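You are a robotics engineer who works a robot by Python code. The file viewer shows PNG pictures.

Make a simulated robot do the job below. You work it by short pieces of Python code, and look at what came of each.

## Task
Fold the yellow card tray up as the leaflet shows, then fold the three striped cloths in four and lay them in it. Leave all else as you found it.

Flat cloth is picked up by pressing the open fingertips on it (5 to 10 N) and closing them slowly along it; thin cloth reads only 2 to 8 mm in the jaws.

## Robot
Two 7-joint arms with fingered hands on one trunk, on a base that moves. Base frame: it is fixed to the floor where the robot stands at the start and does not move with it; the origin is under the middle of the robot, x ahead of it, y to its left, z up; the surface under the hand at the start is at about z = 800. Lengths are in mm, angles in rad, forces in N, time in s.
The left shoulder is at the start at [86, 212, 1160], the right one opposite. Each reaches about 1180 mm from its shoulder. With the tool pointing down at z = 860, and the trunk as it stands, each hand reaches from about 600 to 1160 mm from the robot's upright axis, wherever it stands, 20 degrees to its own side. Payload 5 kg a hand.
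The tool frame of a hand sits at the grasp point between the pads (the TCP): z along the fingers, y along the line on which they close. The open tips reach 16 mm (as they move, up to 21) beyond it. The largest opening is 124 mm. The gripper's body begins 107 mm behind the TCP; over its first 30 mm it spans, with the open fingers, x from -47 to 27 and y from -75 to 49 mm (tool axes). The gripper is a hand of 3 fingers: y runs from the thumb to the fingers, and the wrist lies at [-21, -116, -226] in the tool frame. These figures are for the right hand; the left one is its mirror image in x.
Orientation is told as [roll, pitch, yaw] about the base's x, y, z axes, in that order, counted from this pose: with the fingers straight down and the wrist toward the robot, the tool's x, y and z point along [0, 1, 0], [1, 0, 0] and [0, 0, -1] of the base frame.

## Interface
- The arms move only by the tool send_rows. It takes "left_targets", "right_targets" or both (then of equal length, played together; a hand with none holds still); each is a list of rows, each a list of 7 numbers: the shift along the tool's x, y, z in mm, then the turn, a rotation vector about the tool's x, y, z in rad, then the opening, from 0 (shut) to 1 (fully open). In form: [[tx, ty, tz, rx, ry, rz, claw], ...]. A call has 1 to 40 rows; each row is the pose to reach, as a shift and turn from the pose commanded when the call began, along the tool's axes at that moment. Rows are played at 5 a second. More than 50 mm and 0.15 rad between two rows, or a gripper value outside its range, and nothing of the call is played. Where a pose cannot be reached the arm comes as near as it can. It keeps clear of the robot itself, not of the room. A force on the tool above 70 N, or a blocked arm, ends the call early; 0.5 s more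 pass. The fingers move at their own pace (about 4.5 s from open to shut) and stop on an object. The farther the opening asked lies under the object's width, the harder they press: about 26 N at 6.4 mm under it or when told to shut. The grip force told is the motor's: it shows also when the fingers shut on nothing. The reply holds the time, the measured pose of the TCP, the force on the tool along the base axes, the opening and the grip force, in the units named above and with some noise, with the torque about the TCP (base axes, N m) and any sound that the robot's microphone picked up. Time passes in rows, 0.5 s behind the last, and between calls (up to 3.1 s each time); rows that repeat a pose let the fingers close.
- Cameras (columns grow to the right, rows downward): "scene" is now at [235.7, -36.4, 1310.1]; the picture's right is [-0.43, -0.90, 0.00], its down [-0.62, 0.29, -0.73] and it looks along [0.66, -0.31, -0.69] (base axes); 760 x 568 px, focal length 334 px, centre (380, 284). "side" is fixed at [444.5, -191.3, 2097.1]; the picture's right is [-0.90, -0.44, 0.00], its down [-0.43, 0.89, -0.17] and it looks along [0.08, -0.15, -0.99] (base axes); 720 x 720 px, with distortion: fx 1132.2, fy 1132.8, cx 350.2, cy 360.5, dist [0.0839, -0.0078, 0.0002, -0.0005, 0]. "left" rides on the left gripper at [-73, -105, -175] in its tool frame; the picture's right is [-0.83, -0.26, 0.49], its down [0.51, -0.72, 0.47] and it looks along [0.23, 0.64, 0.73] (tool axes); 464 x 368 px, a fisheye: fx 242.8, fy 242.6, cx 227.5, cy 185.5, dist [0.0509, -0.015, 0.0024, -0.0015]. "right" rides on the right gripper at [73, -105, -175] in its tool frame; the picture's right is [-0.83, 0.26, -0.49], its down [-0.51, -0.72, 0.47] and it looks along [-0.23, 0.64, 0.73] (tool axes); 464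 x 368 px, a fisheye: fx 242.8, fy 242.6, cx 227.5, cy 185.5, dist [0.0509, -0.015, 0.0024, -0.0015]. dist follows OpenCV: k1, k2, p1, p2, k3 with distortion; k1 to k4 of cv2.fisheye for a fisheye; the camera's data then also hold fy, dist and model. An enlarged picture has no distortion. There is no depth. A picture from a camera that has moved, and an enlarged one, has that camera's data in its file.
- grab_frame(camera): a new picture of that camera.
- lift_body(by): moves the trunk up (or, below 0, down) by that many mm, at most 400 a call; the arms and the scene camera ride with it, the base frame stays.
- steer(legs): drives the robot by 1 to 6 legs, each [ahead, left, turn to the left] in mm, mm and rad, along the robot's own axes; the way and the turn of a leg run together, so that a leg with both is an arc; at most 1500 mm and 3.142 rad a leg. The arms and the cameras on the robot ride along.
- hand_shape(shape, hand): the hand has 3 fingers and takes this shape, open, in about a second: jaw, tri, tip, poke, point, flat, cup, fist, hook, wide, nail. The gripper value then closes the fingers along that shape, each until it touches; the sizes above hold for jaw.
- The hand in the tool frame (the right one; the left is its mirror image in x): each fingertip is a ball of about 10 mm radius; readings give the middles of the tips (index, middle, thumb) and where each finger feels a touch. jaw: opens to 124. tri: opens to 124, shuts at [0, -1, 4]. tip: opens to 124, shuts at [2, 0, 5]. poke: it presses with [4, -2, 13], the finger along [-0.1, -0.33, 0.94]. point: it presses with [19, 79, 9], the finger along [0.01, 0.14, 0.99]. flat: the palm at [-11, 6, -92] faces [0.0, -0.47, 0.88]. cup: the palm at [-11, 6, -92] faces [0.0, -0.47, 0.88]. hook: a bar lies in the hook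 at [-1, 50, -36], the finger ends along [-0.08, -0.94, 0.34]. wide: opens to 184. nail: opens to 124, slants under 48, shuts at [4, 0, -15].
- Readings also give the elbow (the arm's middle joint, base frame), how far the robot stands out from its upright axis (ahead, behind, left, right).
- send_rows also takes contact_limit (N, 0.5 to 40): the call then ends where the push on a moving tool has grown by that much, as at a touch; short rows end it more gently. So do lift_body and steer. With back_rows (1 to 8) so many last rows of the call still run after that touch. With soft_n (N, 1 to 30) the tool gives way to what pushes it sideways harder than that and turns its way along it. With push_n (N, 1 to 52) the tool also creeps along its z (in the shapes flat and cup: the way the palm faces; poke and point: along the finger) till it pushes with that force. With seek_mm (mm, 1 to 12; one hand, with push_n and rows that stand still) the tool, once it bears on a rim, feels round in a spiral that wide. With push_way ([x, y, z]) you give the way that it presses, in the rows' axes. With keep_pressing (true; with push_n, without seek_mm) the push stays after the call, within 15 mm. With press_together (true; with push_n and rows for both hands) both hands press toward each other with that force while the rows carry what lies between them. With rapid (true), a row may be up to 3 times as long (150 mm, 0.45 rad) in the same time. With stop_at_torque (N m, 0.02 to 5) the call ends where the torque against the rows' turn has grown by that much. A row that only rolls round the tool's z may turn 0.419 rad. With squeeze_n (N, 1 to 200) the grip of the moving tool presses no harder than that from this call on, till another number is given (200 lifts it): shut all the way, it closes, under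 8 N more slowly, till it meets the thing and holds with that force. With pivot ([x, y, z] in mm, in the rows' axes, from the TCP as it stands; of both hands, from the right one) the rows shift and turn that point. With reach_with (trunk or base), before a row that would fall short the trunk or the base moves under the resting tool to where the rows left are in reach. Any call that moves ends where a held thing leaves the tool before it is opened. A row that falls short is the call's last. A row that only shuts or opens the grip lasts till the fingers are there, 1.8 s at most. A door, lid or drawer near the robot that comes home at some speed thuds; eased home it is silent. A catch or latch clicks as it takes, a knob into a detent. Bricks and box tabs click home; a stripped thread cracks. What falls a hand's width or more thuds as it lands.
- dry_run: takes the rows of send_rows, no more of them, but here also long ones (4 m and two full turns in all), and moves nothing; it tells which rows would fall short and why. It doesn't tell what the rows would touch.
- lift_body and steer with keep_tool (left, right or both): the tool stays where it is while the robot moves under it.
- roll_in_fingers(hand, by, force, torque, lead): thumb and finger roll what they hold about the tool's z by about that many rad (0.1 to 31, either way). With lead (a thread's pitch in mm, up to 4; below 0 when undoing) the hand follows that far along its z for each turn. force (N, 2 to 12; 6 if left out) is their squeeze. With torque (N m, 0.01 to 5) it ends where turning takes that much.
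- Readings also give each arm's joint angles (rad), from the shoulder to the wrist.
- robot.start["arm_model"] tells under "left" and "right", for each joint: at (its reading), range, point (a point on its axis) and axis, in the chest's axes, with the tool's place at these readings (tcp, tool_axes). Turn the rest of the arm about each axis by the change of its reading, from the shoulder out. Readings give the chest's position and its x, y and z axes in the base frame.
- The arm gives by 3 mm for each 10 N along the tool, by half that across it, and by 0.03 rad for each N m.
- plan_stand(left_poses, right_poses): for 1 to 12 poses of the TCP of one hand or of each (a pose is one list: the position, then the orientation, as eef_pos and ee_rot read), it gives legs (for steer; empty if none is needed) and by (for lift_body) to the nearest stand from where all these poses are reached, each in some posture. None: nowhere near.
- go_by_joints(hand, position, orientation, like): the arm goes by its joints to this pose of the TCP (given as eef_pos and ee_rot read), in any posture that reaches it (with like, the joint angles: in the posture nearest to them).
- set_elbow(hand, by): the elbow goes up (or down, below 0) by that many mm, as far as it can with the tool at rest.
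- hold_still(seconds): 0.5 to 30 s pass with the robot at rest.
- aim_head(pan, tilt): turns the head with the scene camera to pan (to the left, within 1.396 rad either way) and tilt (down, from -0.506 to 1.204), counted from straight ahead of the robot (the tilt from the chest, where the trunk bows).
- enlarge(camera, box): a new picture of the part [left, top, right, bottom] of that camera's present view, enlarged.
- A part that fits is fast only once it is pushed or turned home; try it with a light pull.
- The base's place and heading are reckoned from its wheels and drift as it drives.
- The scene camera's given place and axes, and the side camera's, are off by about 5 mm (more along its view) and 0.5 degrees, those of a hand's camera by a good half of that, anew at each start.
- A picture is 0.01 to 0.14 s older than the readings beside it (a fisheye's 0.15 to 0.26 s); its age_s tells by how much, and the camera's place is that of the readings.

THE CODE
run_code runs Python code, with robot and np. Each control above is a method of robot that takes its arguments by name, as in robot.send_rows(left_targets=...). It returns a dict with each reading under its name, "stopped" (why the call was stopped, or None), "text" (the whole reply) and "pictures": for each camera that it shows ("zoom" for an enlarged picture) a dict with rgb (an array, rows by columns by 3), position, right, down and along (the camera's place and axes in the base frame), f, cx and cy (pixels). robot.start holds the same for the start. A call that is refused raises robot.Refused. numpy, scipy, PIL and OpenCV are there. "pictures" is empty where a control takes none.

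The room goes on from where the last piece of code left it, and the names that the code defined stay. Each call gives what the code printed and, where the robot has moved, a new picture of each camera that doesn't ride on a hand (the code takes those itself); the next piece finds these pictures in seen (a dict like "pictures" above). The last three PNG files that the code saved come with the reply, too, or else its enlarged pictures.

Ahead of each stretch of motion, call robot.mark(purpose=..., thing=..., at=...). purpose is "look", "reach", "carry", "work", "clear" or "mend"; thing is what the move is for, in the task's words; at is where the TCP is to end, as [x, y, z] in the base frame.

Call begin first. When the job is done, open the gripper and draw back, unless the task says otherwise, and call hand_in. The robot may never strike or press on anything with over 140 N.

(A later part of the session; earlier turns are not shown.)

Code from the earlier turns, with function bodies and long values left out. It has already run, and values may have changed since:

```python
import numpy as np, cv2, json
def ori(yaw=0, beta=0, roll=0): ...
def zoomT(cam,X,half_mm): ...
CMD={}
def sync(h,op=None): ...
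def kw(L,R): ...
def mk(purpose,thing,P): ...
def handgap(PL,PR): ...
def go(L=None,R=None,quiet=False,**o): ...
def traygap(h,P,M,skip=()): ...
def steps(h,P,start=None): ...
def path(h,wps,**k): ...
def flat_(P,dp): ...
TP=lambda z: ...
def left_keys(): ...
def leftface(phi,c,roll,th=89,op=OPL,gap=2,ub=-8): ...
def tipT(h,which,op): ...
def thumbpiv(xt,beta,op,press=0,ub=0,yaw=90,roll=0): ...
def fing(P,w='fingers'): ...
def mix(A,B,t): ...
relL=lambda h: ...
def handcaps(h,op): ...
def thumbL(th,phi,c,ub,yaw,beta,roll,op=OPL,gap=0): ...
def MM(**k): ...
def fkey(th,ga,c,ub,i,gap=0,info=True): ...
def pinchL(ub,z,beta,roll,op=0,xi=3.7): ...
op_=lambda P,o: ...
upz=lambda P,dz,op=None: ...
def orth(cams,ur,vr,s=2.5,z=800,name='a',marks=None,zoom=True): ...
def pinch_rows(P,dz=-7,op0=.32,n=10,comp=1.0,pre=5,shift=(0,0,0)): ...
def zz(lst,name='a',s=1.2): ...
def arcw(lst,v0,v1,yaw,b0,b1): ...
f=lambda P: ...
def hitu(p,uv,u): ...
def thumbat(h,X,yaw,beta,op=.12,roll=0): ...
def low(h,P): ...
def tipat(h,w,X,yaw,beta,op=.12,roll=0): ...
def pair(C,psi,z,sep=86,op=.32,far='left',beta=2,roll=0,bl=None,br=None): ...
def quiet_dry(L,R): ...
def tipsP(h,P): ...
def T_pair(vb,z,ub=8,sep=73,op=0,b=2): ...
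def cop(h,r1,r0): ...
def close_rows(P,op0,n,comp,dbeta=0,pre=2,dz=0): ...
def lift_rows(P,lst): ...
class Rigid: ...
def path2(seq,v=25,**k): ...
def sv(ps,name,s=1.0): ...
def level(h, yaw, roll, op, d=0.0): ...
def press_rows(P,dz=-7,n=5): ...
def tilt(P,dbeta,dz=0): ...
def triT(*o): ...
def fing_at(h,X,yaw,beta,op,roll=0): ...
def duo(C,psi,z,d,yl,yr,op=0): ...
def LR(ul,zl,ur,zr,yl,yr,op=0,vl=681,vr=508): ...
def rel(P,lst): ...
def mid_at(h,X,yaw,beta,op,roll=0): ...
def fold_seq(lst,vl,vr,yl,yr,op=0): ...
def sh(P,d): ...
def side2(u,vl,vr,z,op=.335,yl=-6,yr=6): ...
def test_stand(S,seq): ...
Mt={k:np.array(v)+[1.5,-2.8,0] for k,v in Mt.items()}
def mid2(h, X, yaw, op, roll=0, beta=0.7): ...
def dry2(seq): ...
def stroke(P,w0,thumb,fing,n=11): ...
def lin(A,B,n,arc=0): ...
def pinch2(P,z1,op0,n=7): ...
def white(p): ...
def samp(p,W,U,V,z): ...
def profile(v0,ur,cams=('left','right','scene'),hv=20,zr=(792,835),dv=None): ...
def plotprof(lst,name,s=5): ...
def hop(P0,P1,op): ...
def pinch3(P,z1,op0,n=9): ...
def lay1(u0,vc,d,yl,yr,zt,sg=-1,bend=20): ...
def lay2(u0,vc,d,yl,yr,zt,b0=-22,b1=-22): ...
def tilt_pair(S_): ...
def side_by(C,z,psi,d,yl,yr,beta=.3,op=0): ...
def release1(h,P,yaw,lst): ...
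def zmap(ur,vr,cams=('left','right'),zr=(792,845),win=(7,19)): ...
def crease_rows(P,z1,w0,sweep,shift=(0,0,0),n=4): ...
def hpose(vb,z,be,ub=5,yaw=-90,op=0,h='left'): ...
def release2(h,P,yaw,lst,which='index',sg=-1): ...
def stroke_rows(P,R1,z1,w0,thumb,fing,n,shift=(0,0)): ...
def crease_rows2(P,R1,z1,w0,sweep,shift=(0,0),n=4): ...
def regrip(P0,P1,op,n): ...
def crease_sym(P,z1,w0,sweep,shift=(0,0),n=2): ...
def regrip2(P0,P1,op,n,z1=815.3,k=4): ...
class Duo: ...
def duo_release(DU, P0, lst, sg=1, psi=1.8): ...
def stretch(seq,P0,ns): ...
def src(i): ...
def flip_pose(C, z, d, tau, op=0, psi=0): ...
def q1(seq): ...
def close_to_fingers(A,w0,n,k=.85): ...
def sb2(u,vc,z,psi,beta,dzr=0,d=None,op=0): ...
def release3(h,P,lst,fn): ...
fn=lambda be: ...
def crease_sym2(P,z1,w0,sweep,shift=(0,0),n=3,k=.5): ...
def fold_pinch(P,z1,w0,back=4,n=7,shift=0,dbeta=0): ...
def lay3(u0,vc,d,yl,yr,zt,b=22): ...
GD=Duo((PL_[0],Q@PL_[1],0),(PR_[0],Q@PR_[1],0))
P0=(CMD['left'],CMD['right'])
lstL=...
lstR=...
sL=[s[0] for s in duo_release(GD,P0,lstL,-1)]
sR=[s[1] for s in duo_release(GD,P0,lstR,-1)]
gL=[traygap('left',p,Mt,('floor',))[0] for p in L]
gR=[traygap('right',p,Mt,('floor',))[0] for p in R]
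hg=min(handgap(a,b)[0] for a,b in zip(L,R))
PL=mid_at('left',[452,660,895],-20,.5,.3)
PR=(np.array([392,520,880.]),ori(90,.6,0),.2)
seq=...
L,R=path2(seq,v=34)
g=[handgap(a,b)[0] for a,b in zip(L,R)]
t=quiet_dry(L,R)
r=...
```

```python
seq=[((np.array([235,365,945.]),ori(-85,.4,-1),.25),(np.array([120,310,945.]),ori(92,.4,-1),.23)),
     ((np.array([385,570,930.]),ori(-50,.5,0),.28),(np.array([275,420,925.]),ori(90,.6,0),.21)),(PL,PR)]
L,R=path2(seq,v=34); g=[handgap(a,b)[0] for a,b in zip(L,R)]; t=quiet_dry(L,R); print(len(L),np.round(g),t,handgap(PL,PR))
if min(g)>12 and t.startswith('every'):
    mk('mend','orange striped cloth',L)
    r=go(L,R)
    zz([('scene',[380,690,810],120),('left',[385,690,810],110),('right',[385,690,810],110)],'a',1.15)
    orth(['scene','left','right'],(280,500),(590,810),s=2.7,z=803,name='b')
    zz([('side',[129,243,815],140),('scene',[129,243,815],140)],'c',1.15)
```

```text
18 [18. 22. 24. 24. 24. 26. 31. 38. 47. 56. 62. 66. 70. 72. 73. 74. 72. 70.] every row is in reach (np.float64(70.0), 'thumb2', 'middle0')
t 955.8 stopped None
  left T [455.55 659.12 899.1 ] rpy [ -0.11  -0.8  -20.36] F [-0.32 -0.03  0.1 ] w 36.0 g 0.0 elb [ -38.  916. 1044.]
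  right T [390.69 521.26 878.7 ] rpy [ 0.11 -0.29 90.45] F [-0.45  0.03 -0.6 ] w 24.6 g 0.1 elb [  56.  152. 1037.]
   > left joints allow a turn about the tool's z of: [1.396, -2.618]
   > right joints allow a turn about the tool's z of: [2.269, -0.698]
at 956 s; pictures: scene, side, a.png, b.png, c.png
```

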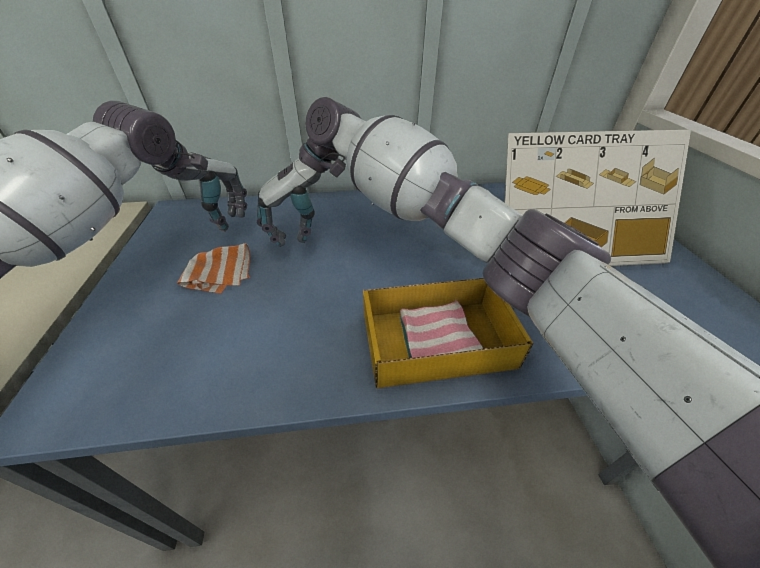

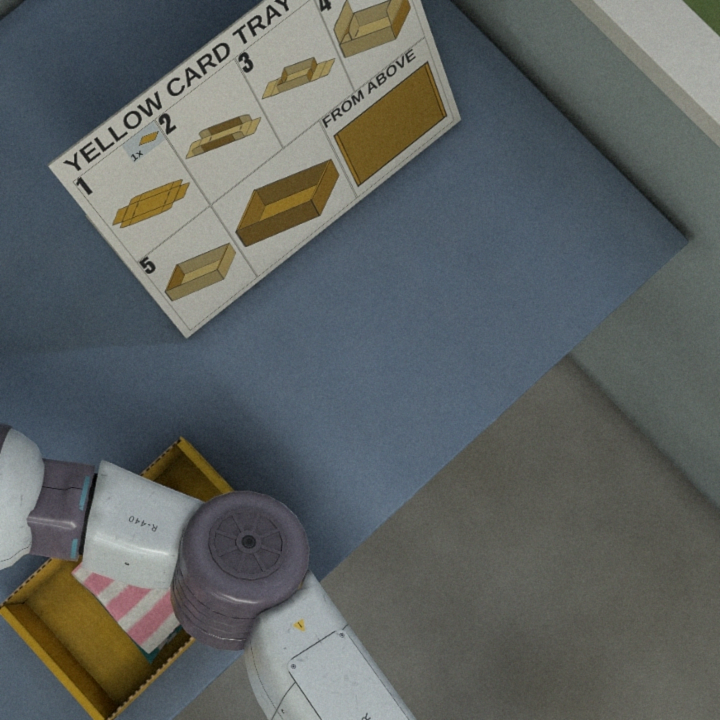

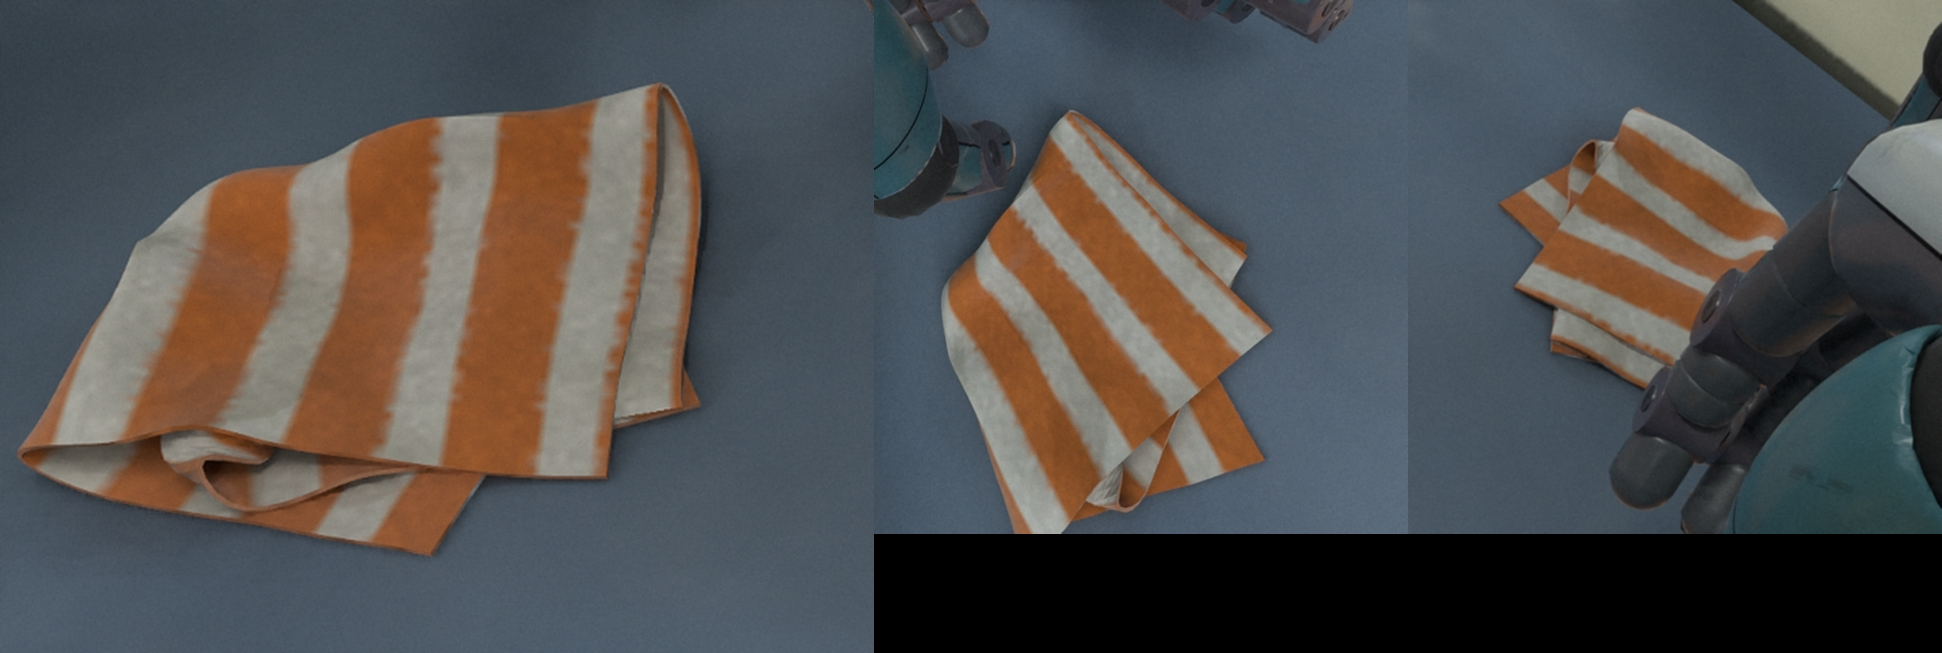

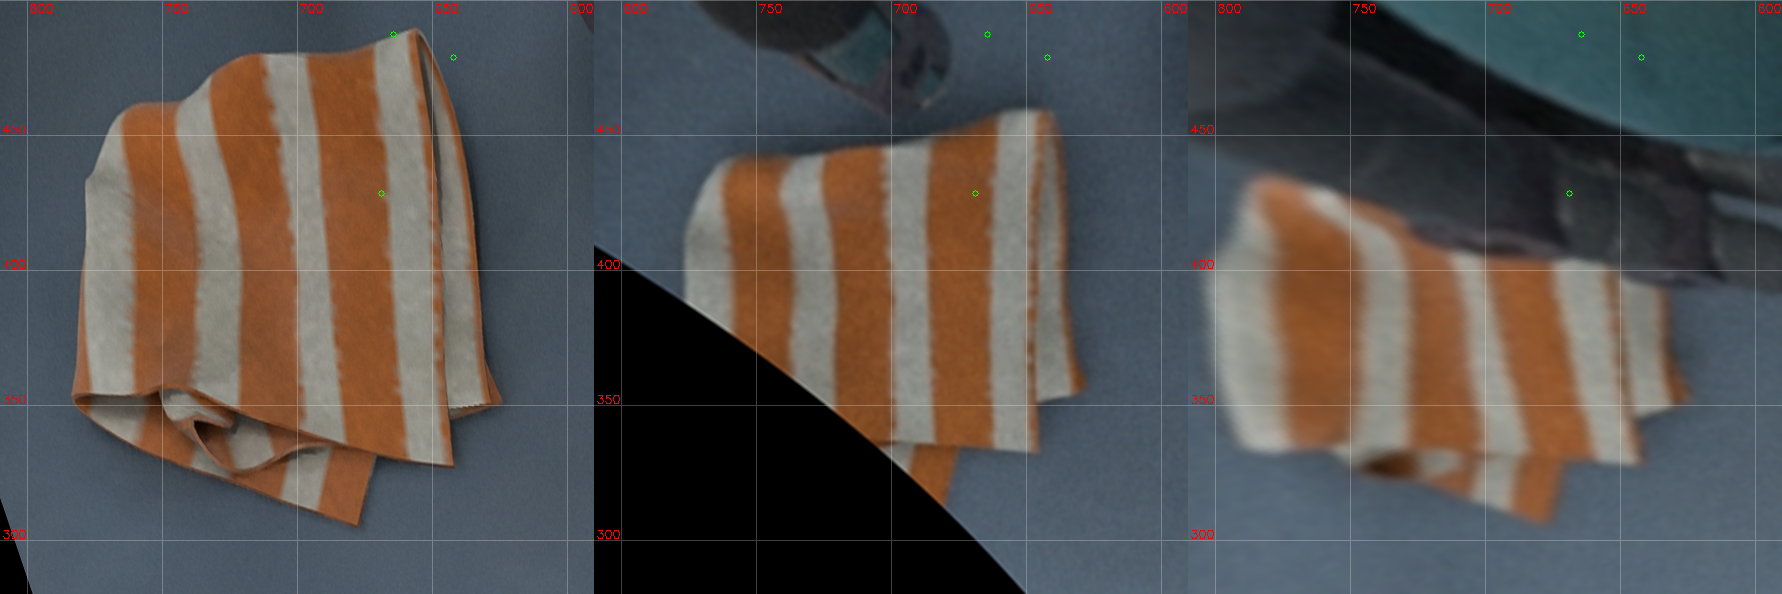

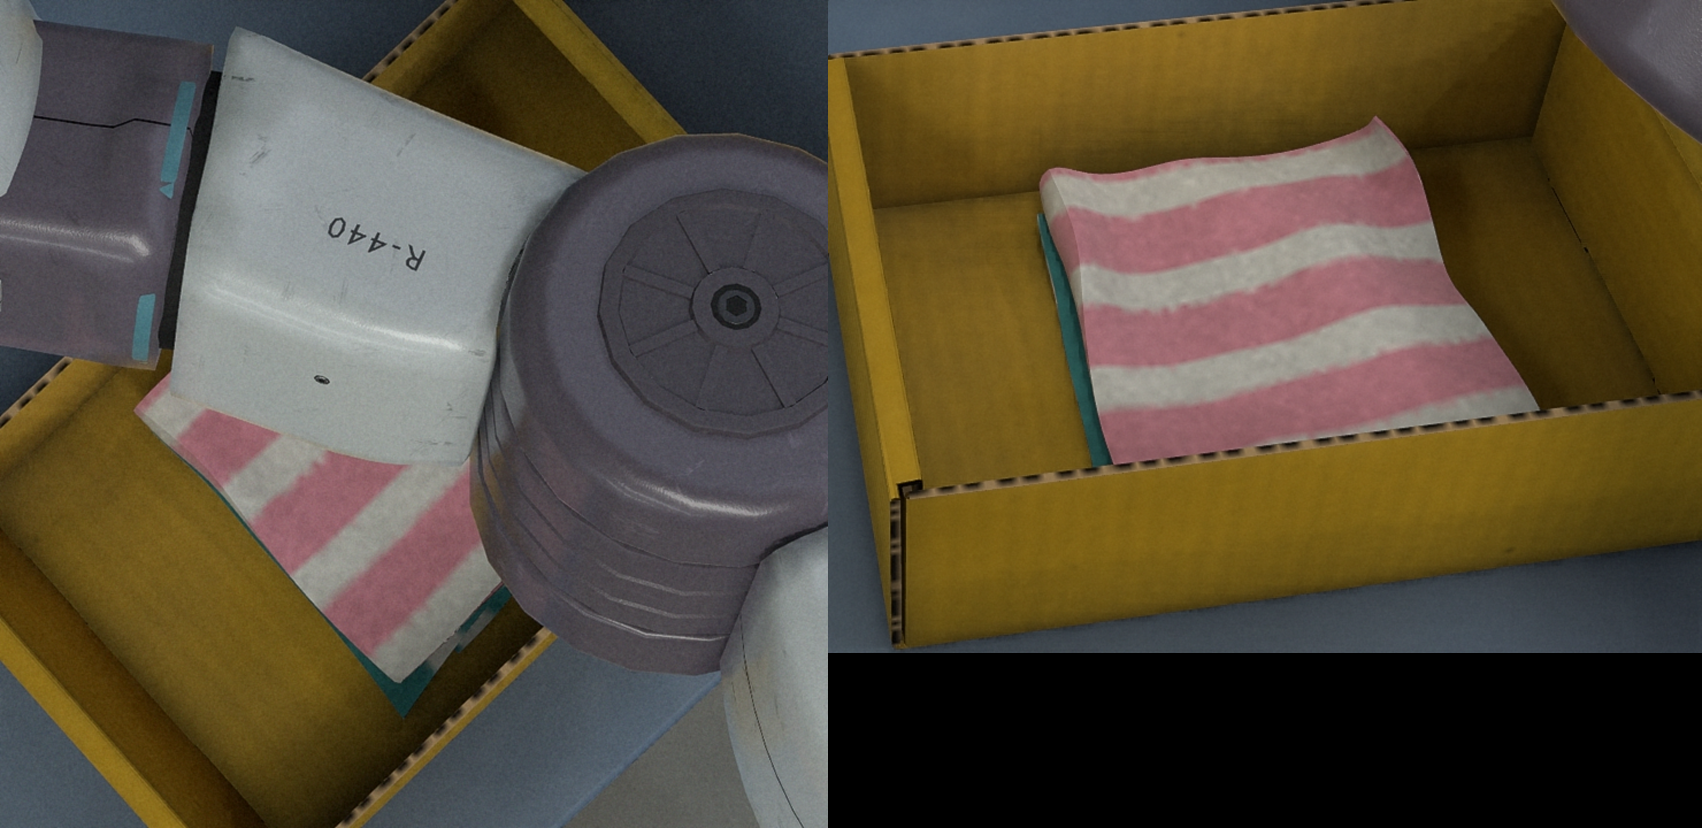

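```python
ps=zoomT('scene',[380,690,810],120); pl_=zoomT('left',[385,690,810],110); pr_=zoomT('right',[385,690,810],110); k=1.15
def T3_(a=None,b=None,c=None):
    o=[]
    if a: o.append((ps,np.array(a)/k))
    if b: o.append((pl_,np.array([b[0]-874,b[1]])/k))
    if c: o.append((pr_,np.array([c[0]-1408,c[1]])/k))
    return triT(*o)
print('F1 end',T3_((660,84),(1071,111)))
print('A top',T3_((606,478),(1272,331),(1515,289)))
print('A bot',T3_((432,555),(1263,461),(1499,205)))
print('B top',T3_((682,407),(1246,257),(1551,341)))
print('B bot',T3_((700,406),(1246,244),(1551,352)))
print('w7 far',T3_((596,101),(1053,128)),'w6 far R',T3_((498,116),(1030,176)),'w6 far L',T3_((443,117),(1015,207)),'w5 R',T3_((353,145),(988,240)),'w5 L',T3_((296,168),(975,256)))
zz([('scene',[440,650,815],45),('left',[440,655,815],55),('left',[430,730,815],60)],'a',1.1)
```

```text
F1 end (array([441.8, 639.6, 835.3]), [0.2, 0.2])
A top (array([331.2, 645. , 798.4]), [1.1, 1.2, 1.0])
A bot (array([308.7, 681. , 798.2]), [1.5, 1.8, 1.4])
B top (array([353.2, 630.4, 800.1]), [1.3, 1.3, 1.1])
B bot (array([355.8, 626.7, 798.3]), [1.0, 1.4, 1.5])
w7 far (array([443.6, 654.9, 831. ]), [2.5, 2.5]) w6 far R (array([434.5, 678.2, 833.9]), [0.9, 0.9]) w6 far L (array([427.6, 690.6, 839.3]), [0.9, 0.9]) w5 R (array([429. , 714.4, 831.6]), [0.0, 0.0]) w5 L (array([431. , 729.2, 824.1]), [1.8, 1.8])
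at 956 s; pictures: a.png
```

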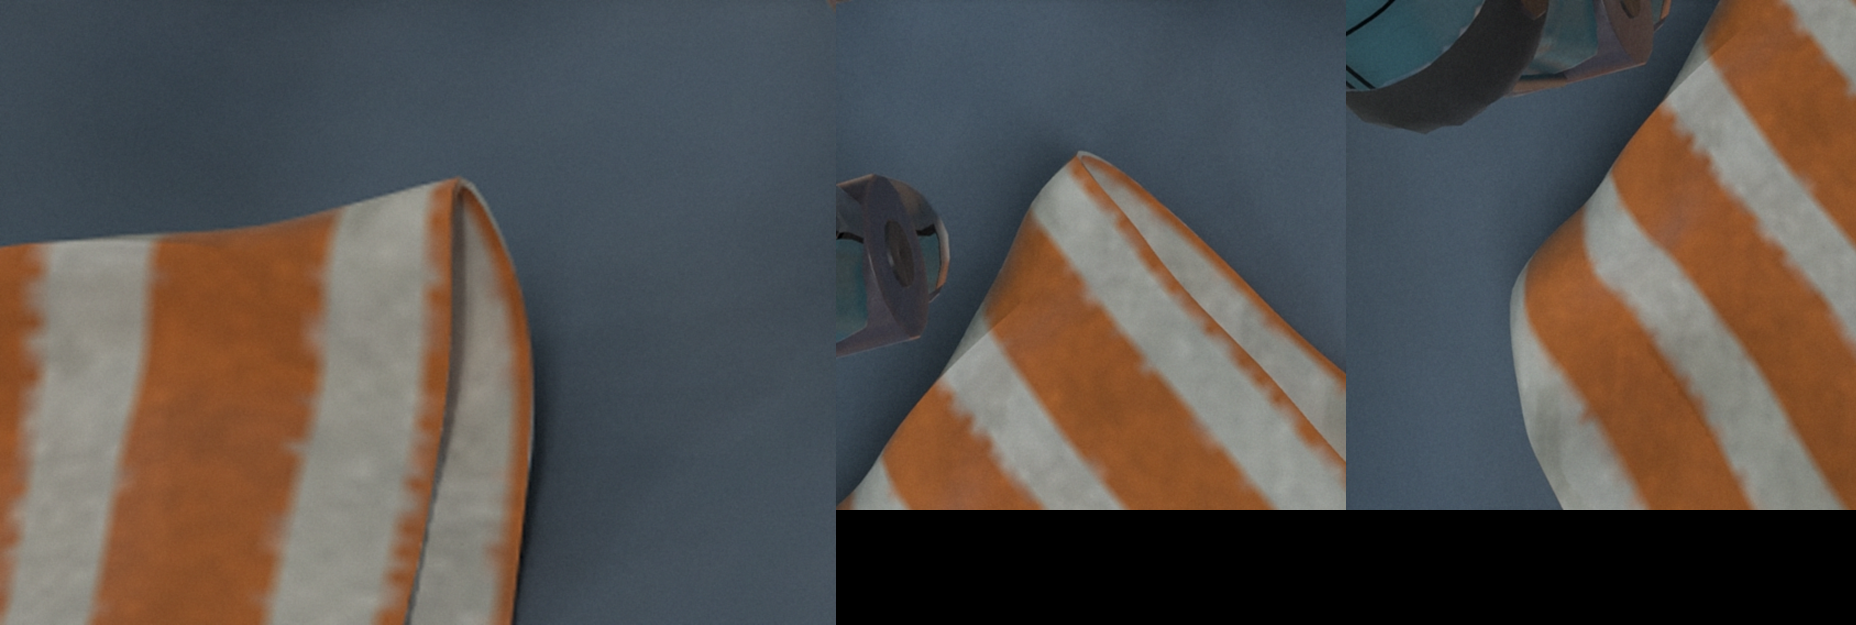

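```python
GR=mid_at('right',[438,655,822],15,.5,.26); PLw=(np.array([425,850,900.]),ori(-15,.5,0),.2)
print(tipsP('right',GR),handgap(PLw,GR))
seq=[((np.array([440,770,905.]),ori(-17,.5,0),.25),(np.array([412,575,890.]),ori(50,.6,0),.23)),(PLw,upz(GR,38))]
L,R=path2(seq,v=26); g=[handgap(a,b)[0] for a,b in zip(L,R)]; t=quiet_dry(L,R); print(len(L),np.round(g),t)
test=[upz(GR,38),GR,(np.array([400,660,950.]),GR[1],0),(np.array([345,580,1085.]),GR[1],0),(np.array([335,545,1060.]),GR[1],0),(np.array([390,425,930.]),GR[1],0),(np.array([440,312,826.]),ori(5,0,0),0)]
print(robot.dry_run(**kw(None,test))['text'].split('\n')[0][:300])
if min(g)>12 and t.startswith('every'):
    mk('mend','orange striped cloth',R)
    r=go(L,R)
    zz([('scene',[430,660,825],70),('left',[430,670,820],80),('right',[430,660,820],70)],'a',1.1)
```

```text
[array([461.2, 670.2, 821.6]), array([467.7, 646.9, 821.6]), array([412.5, 648.2, 822.4])] (np.float64(76.9), 'cam', 'cam')
11 [ 74.  78.  84.  90. 100. 109. 114. 107.  87.  72.  64.] every row is in reach
right hand would fall short: row 1, 2, 3, 4 (row 1: the arm would meet the other arm; short by 16.0 mm and 0.14 rad; another posture of the arm reaches the last pose; with reach_with the robot looks for a place from which the rows are in reach)
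t 958.7 stopped None
  left T [427.99 848.63 899.  ] rpy [ -0.17  -0.69 -15.09] F [-0.35  0.07  0.1 ] w 26.1 g 0.0 elb [-109.  992. 1056.]
  right T [437.15 655.61 863.6 ] rpy [-0.34 -0.52 15.11] F [-0.41 -0.07 -1.  ] w 30.4 g 0.1 elb [  60.  255. 1052.]
   > left joints allow a turn about the tool's z of: [1.222, -2.618]
   > right joints allow a turn about the tool's z of: [1.047, -1.222]
at 959 s; pictures: scene, side, a.png
```

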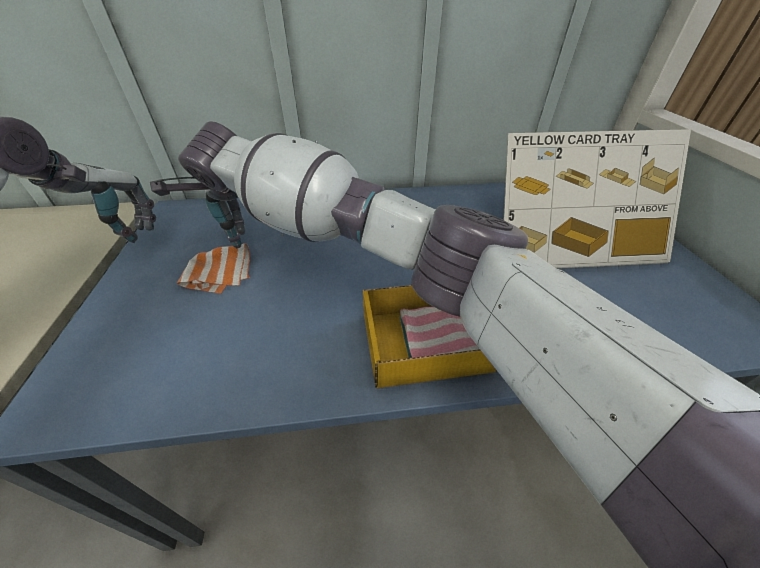

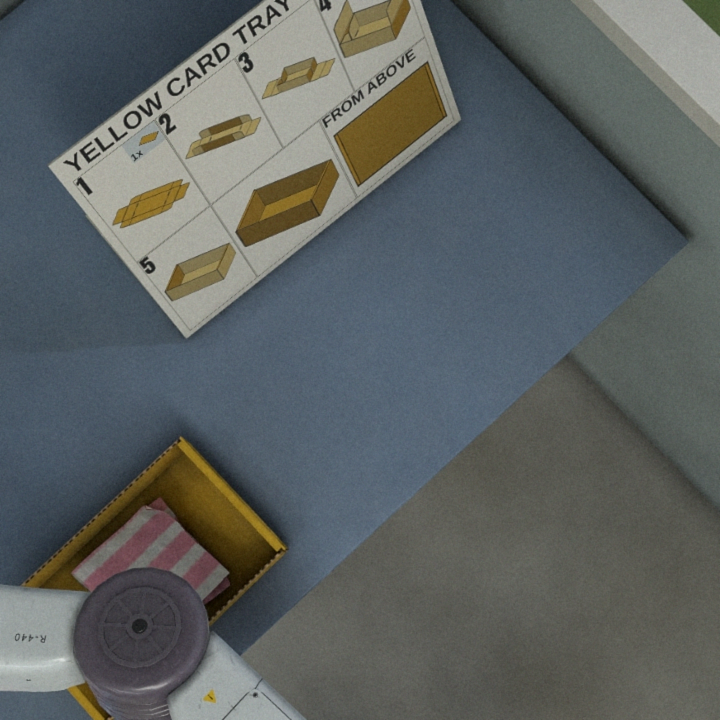

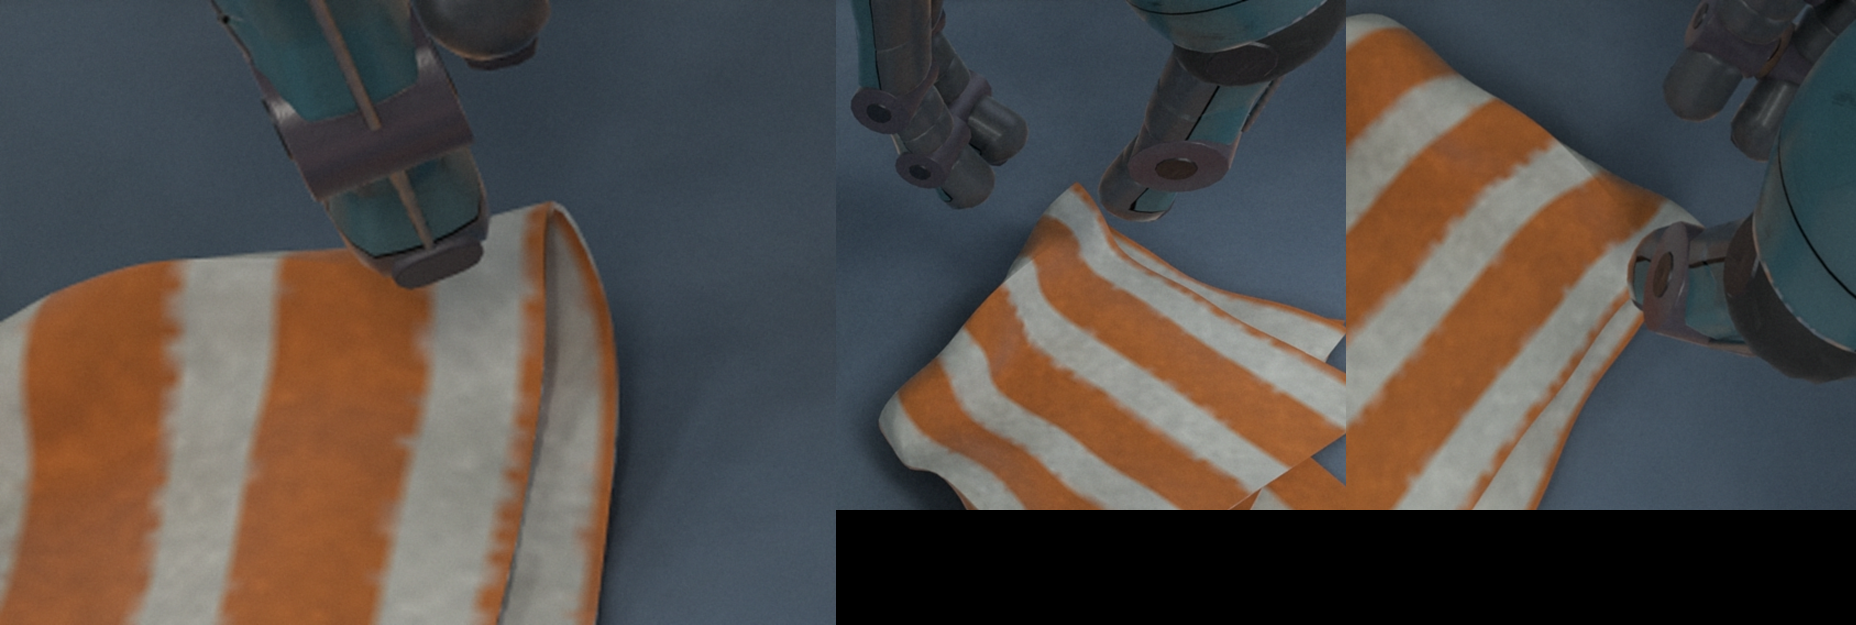

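```python
GR=mid_at('right',[438,657,823],15,.5,.24)
R=lin(CMD['right'],GR,3)+[(GR[0],GR[1],o) for o in np.linspace(.2,0,6)]+[op_(GR,0)]*2
mk('mend','orange striped cloth',R)
r=go(None,R); print(r['right_fingertips'])
zz([('scene',[430,660,825],70),('left',[430,670,820],80),('right',[430,660,820],70)],'b',1.1)
if not r['stopped'] and r['right_width']>3.0:
    R=path('right',[(np.array([432,664,865.]),GR[1],0),(np.array([420,680,915.]),GR[1],0)],v=14)
    mk('mend','orange striped cloth',R)
    r=go(None,R)
    zz([('scene',[390,690,850],130),('left',[400,690,850],120),('right',[390,690,840],120)],'a',1.1)
```

```text
t 962.6 stopped None
  left T [427.96 848.94 899.  ] rpy [ -0.17  -0.69 -15.09] F [-0.22  0.01  0.  ] w 26.1 g 0.1 elb [-109.  992. 1056.]
  right T [437.03 657.41 825.6 ] rpy [-0.34 -0.52 15.22] F [-0.49  0.12 -0.6 ] w 8.7 g 25.9 elb [  60.  255. 1053.]
   > left_mean force: [-0.22, 0.11, -0.01]
   > right_mean force: [-0.45, 0.24, -0.73]
   > right joints allow a turn about the tool's z of: [1.047, -1.222]
[[7.3, 11.6, 3.7], [-14.8, 12.6, 3.6], [0.6, -8.0, 1.3]]
t 966.5 stopped None
  left T [428.   848.85 898.9 ] rpy [ -0.17  -0.69 -15.09] F [-0.32 -0.03  0.  ] w 26.1 g 0.0 elb [-109.  992. 1056.]
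  right T [418.91 680.22 912.7 ] rpy [-0.34 -0.63 15.11] F [-0.46 -0.2  -0.9 ] w 3.8 g 26.0 elb [  70.  257. 1127.]
   > right joints allow a turn about the tool's z of: [1.047, -1.222]
at 966 s; pictures: scene, side, b.png, a.png
```

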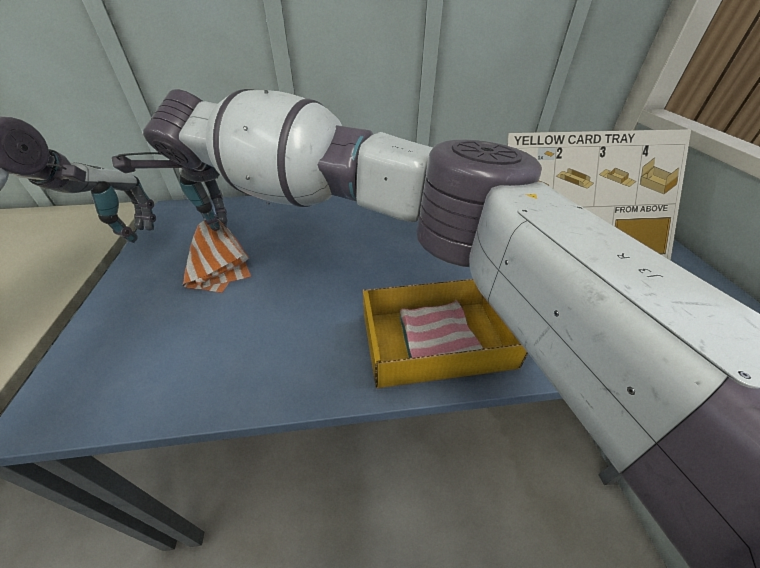

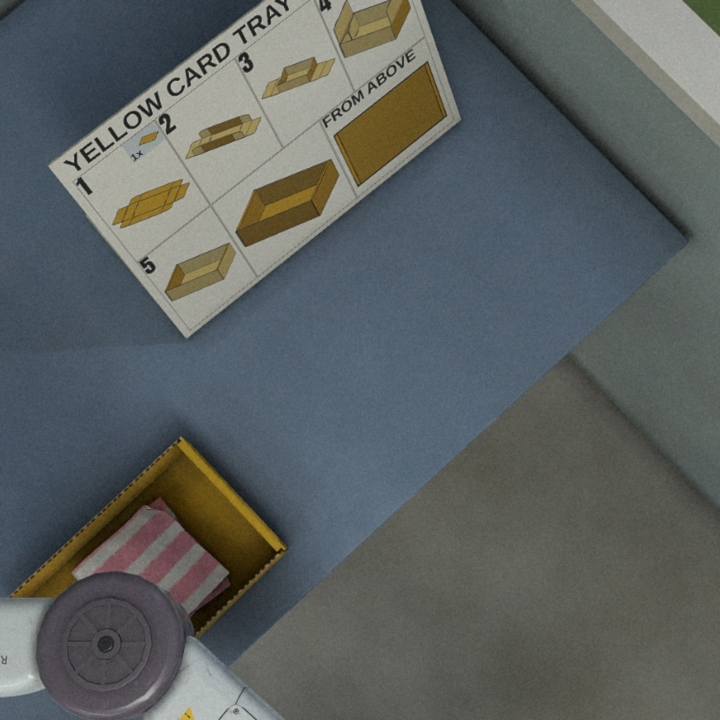

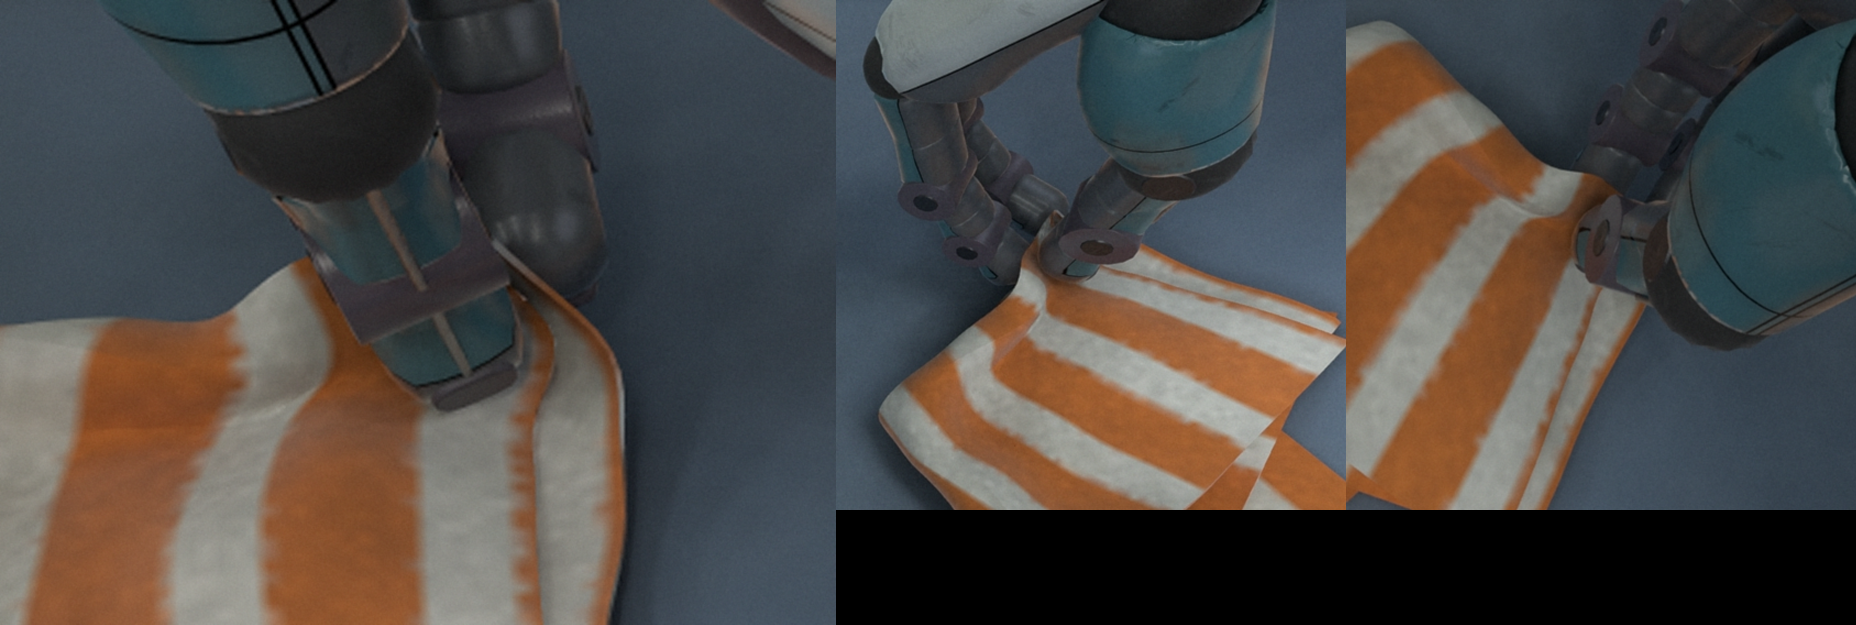

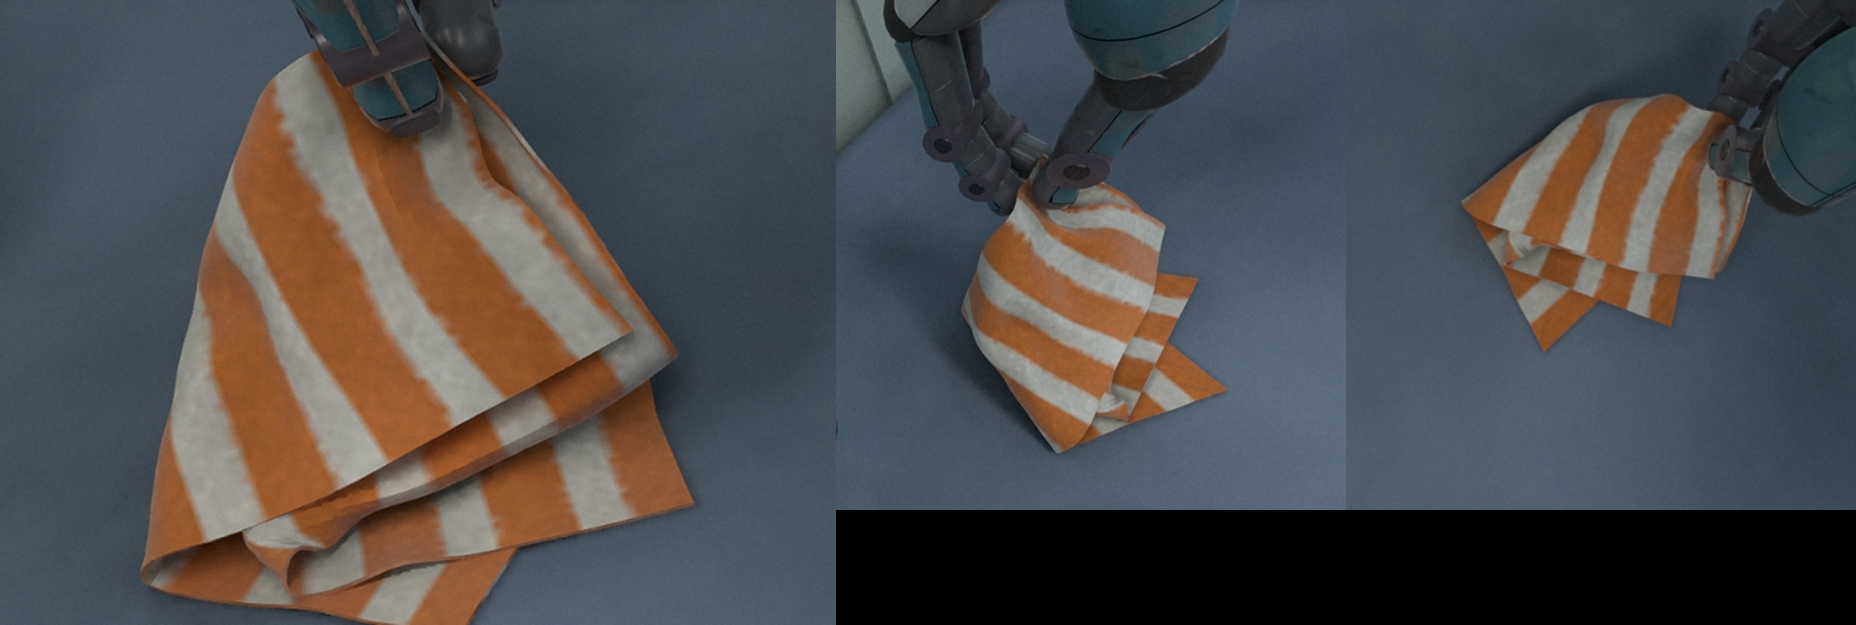

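```python
R=path('right',[(np.array([400,690,985.]),GR[1],0),(np.array([370,650,1065.]),GR[1],0),(np.array([330,545,1088.]),ori(10,0,0),0)],v=22)
L=path('left',[(np.array([440,770,905.]),ori(-15,.5,0),.2)],n=len(R)); L=[CMD['left']]*6+lin(CMD['left'],L[-1],len(R)-6)
g=[handgap(a,b)[0] for a,b in zip(L,R)]; t=quiet_dry(L,R); print(len(L),len(R),np.round(g),t)
if min(g)>12 and t.startswith('every'):
    mk('mend','orange striped cloth',R)
    r=go(L,R)
    zz([('scene',[330,560,950],190),('left',[330,560,920],150),('right',[330,560,950],140)],'a',1.1)
```

```text
15 15 [ 34.  34.  40.  52.  68.  90. 104. 106. 110. 110. 114. 122. 133. 141. 141.] every row is in reach
t 970.0 stopped None
  left T [443.36 768.85 904.2 ] rpy [ -0.11  -0.57 -15.09] F [-0.41 -0.07  0.1 ] w 26.1 g 0.0 elb [ -78.  963. 1051.]
  right T [ 328.93  545.44 1086.1 ] rpy [ 0.   -0.17 10.07] F [-0.3  0.2 -1.3] w 3.8 g 25.7 elb [  59.  101. 1220.]
   > left joints allow a turn about the tool's z of: [1.396, -2.618]
   > right joints allow a turn about the tool's z of: [2.094, -2.443]
at 972 s; pictures: scene, side, a.png
```

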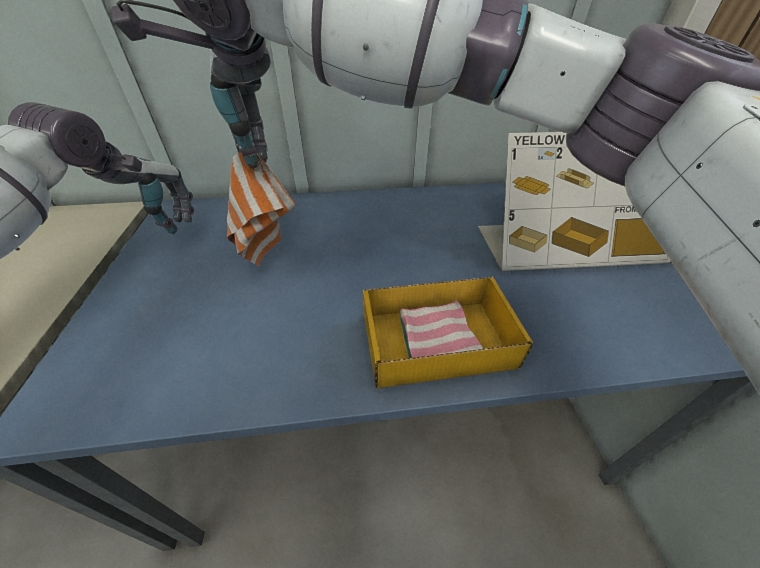

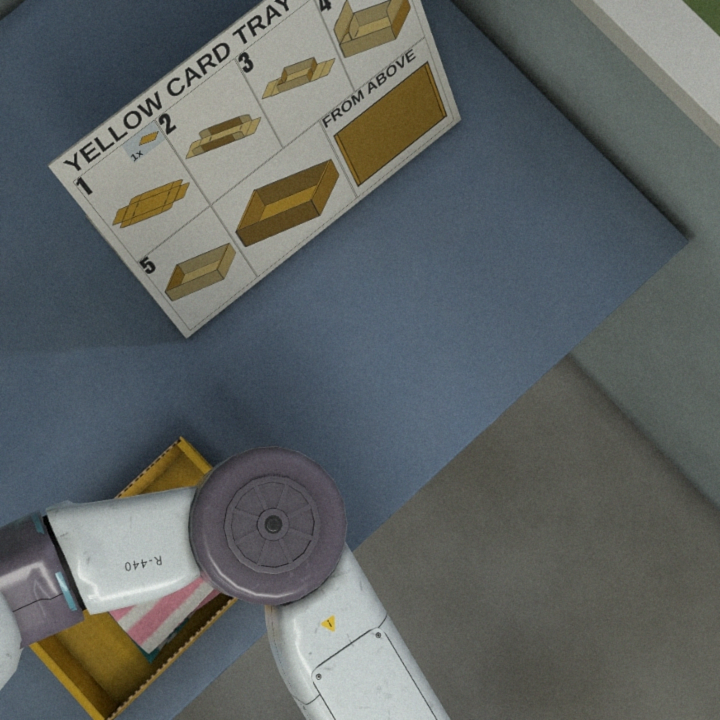

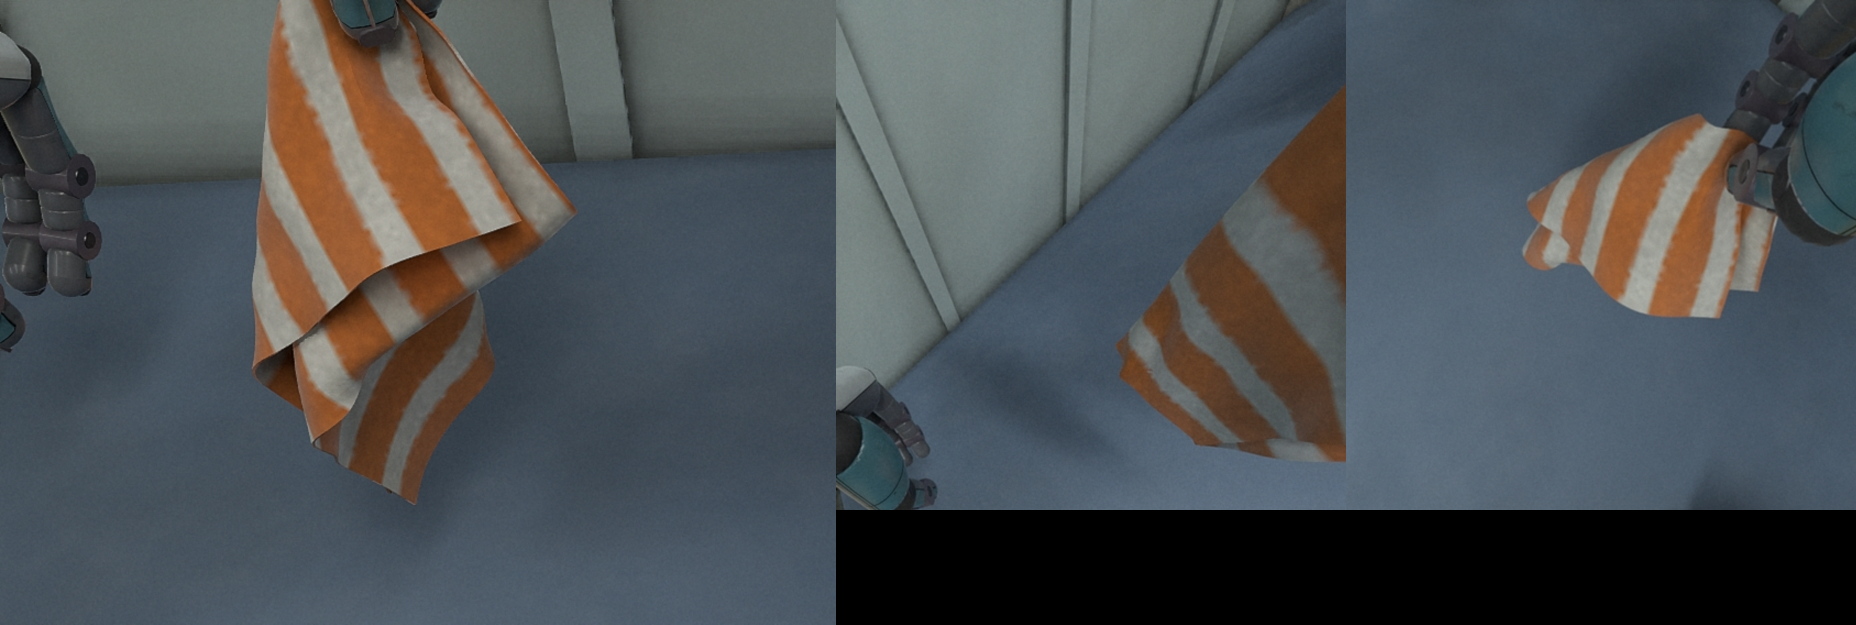

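```python
sync('right',0)
T1=(np.array([325,500,1090.]),ori(10,0,-38),0)
R=path('right',[T1],v=20)
offs=[(0,0,22),(0,0,-18),(0,0,26),(0,0,-18),(0,0,14),(0,0,0),(0,0,0)]
S=[(T1[0]+o,T1[1],0) for o in np.array(offs,float)*1.5]
g=min(handgap(CMD['left'],b)[0] for b in R+S); t=quiet_dry(None,R+S); print(len(R),g,t)
if g>15 and t.startswith('every'):
    mk('mend','orange striped cloth',R)
    r=go(None,R,quiet=True)
    zz([('scene',[325,500,950],200)],'b',1.1)
    if not r['stopped']: r=go(None,S,rapid=True)
    zz([('scene',[325,500,950],200),('left',[330,510,900],150),('right',[330,510,950],140)],'a',1.1)
```

```text
8 104.0 every row is in reach
t 977.7 stopped None
  left T [443.07 769.27 904.6 ] rpy [ -0.11  -0.69 -15.09] F [-0.24 -0.21 -0.2 ] w 26.1 g 0.2 elb [ -78.  963. 1051.]
  right T [ 324.42  500.24 1090.7 ] rpy [-38.1    0.4    9.95] F [-1.27 -0.33 -0.7 ] w 3.8 g 26.0 elb [  55.  180. 1289.]
   > right joints allow a turn about the tool's z of: [1.396, -2.094]
at 980 s; pictures: scene, side, b.png, a.png
```

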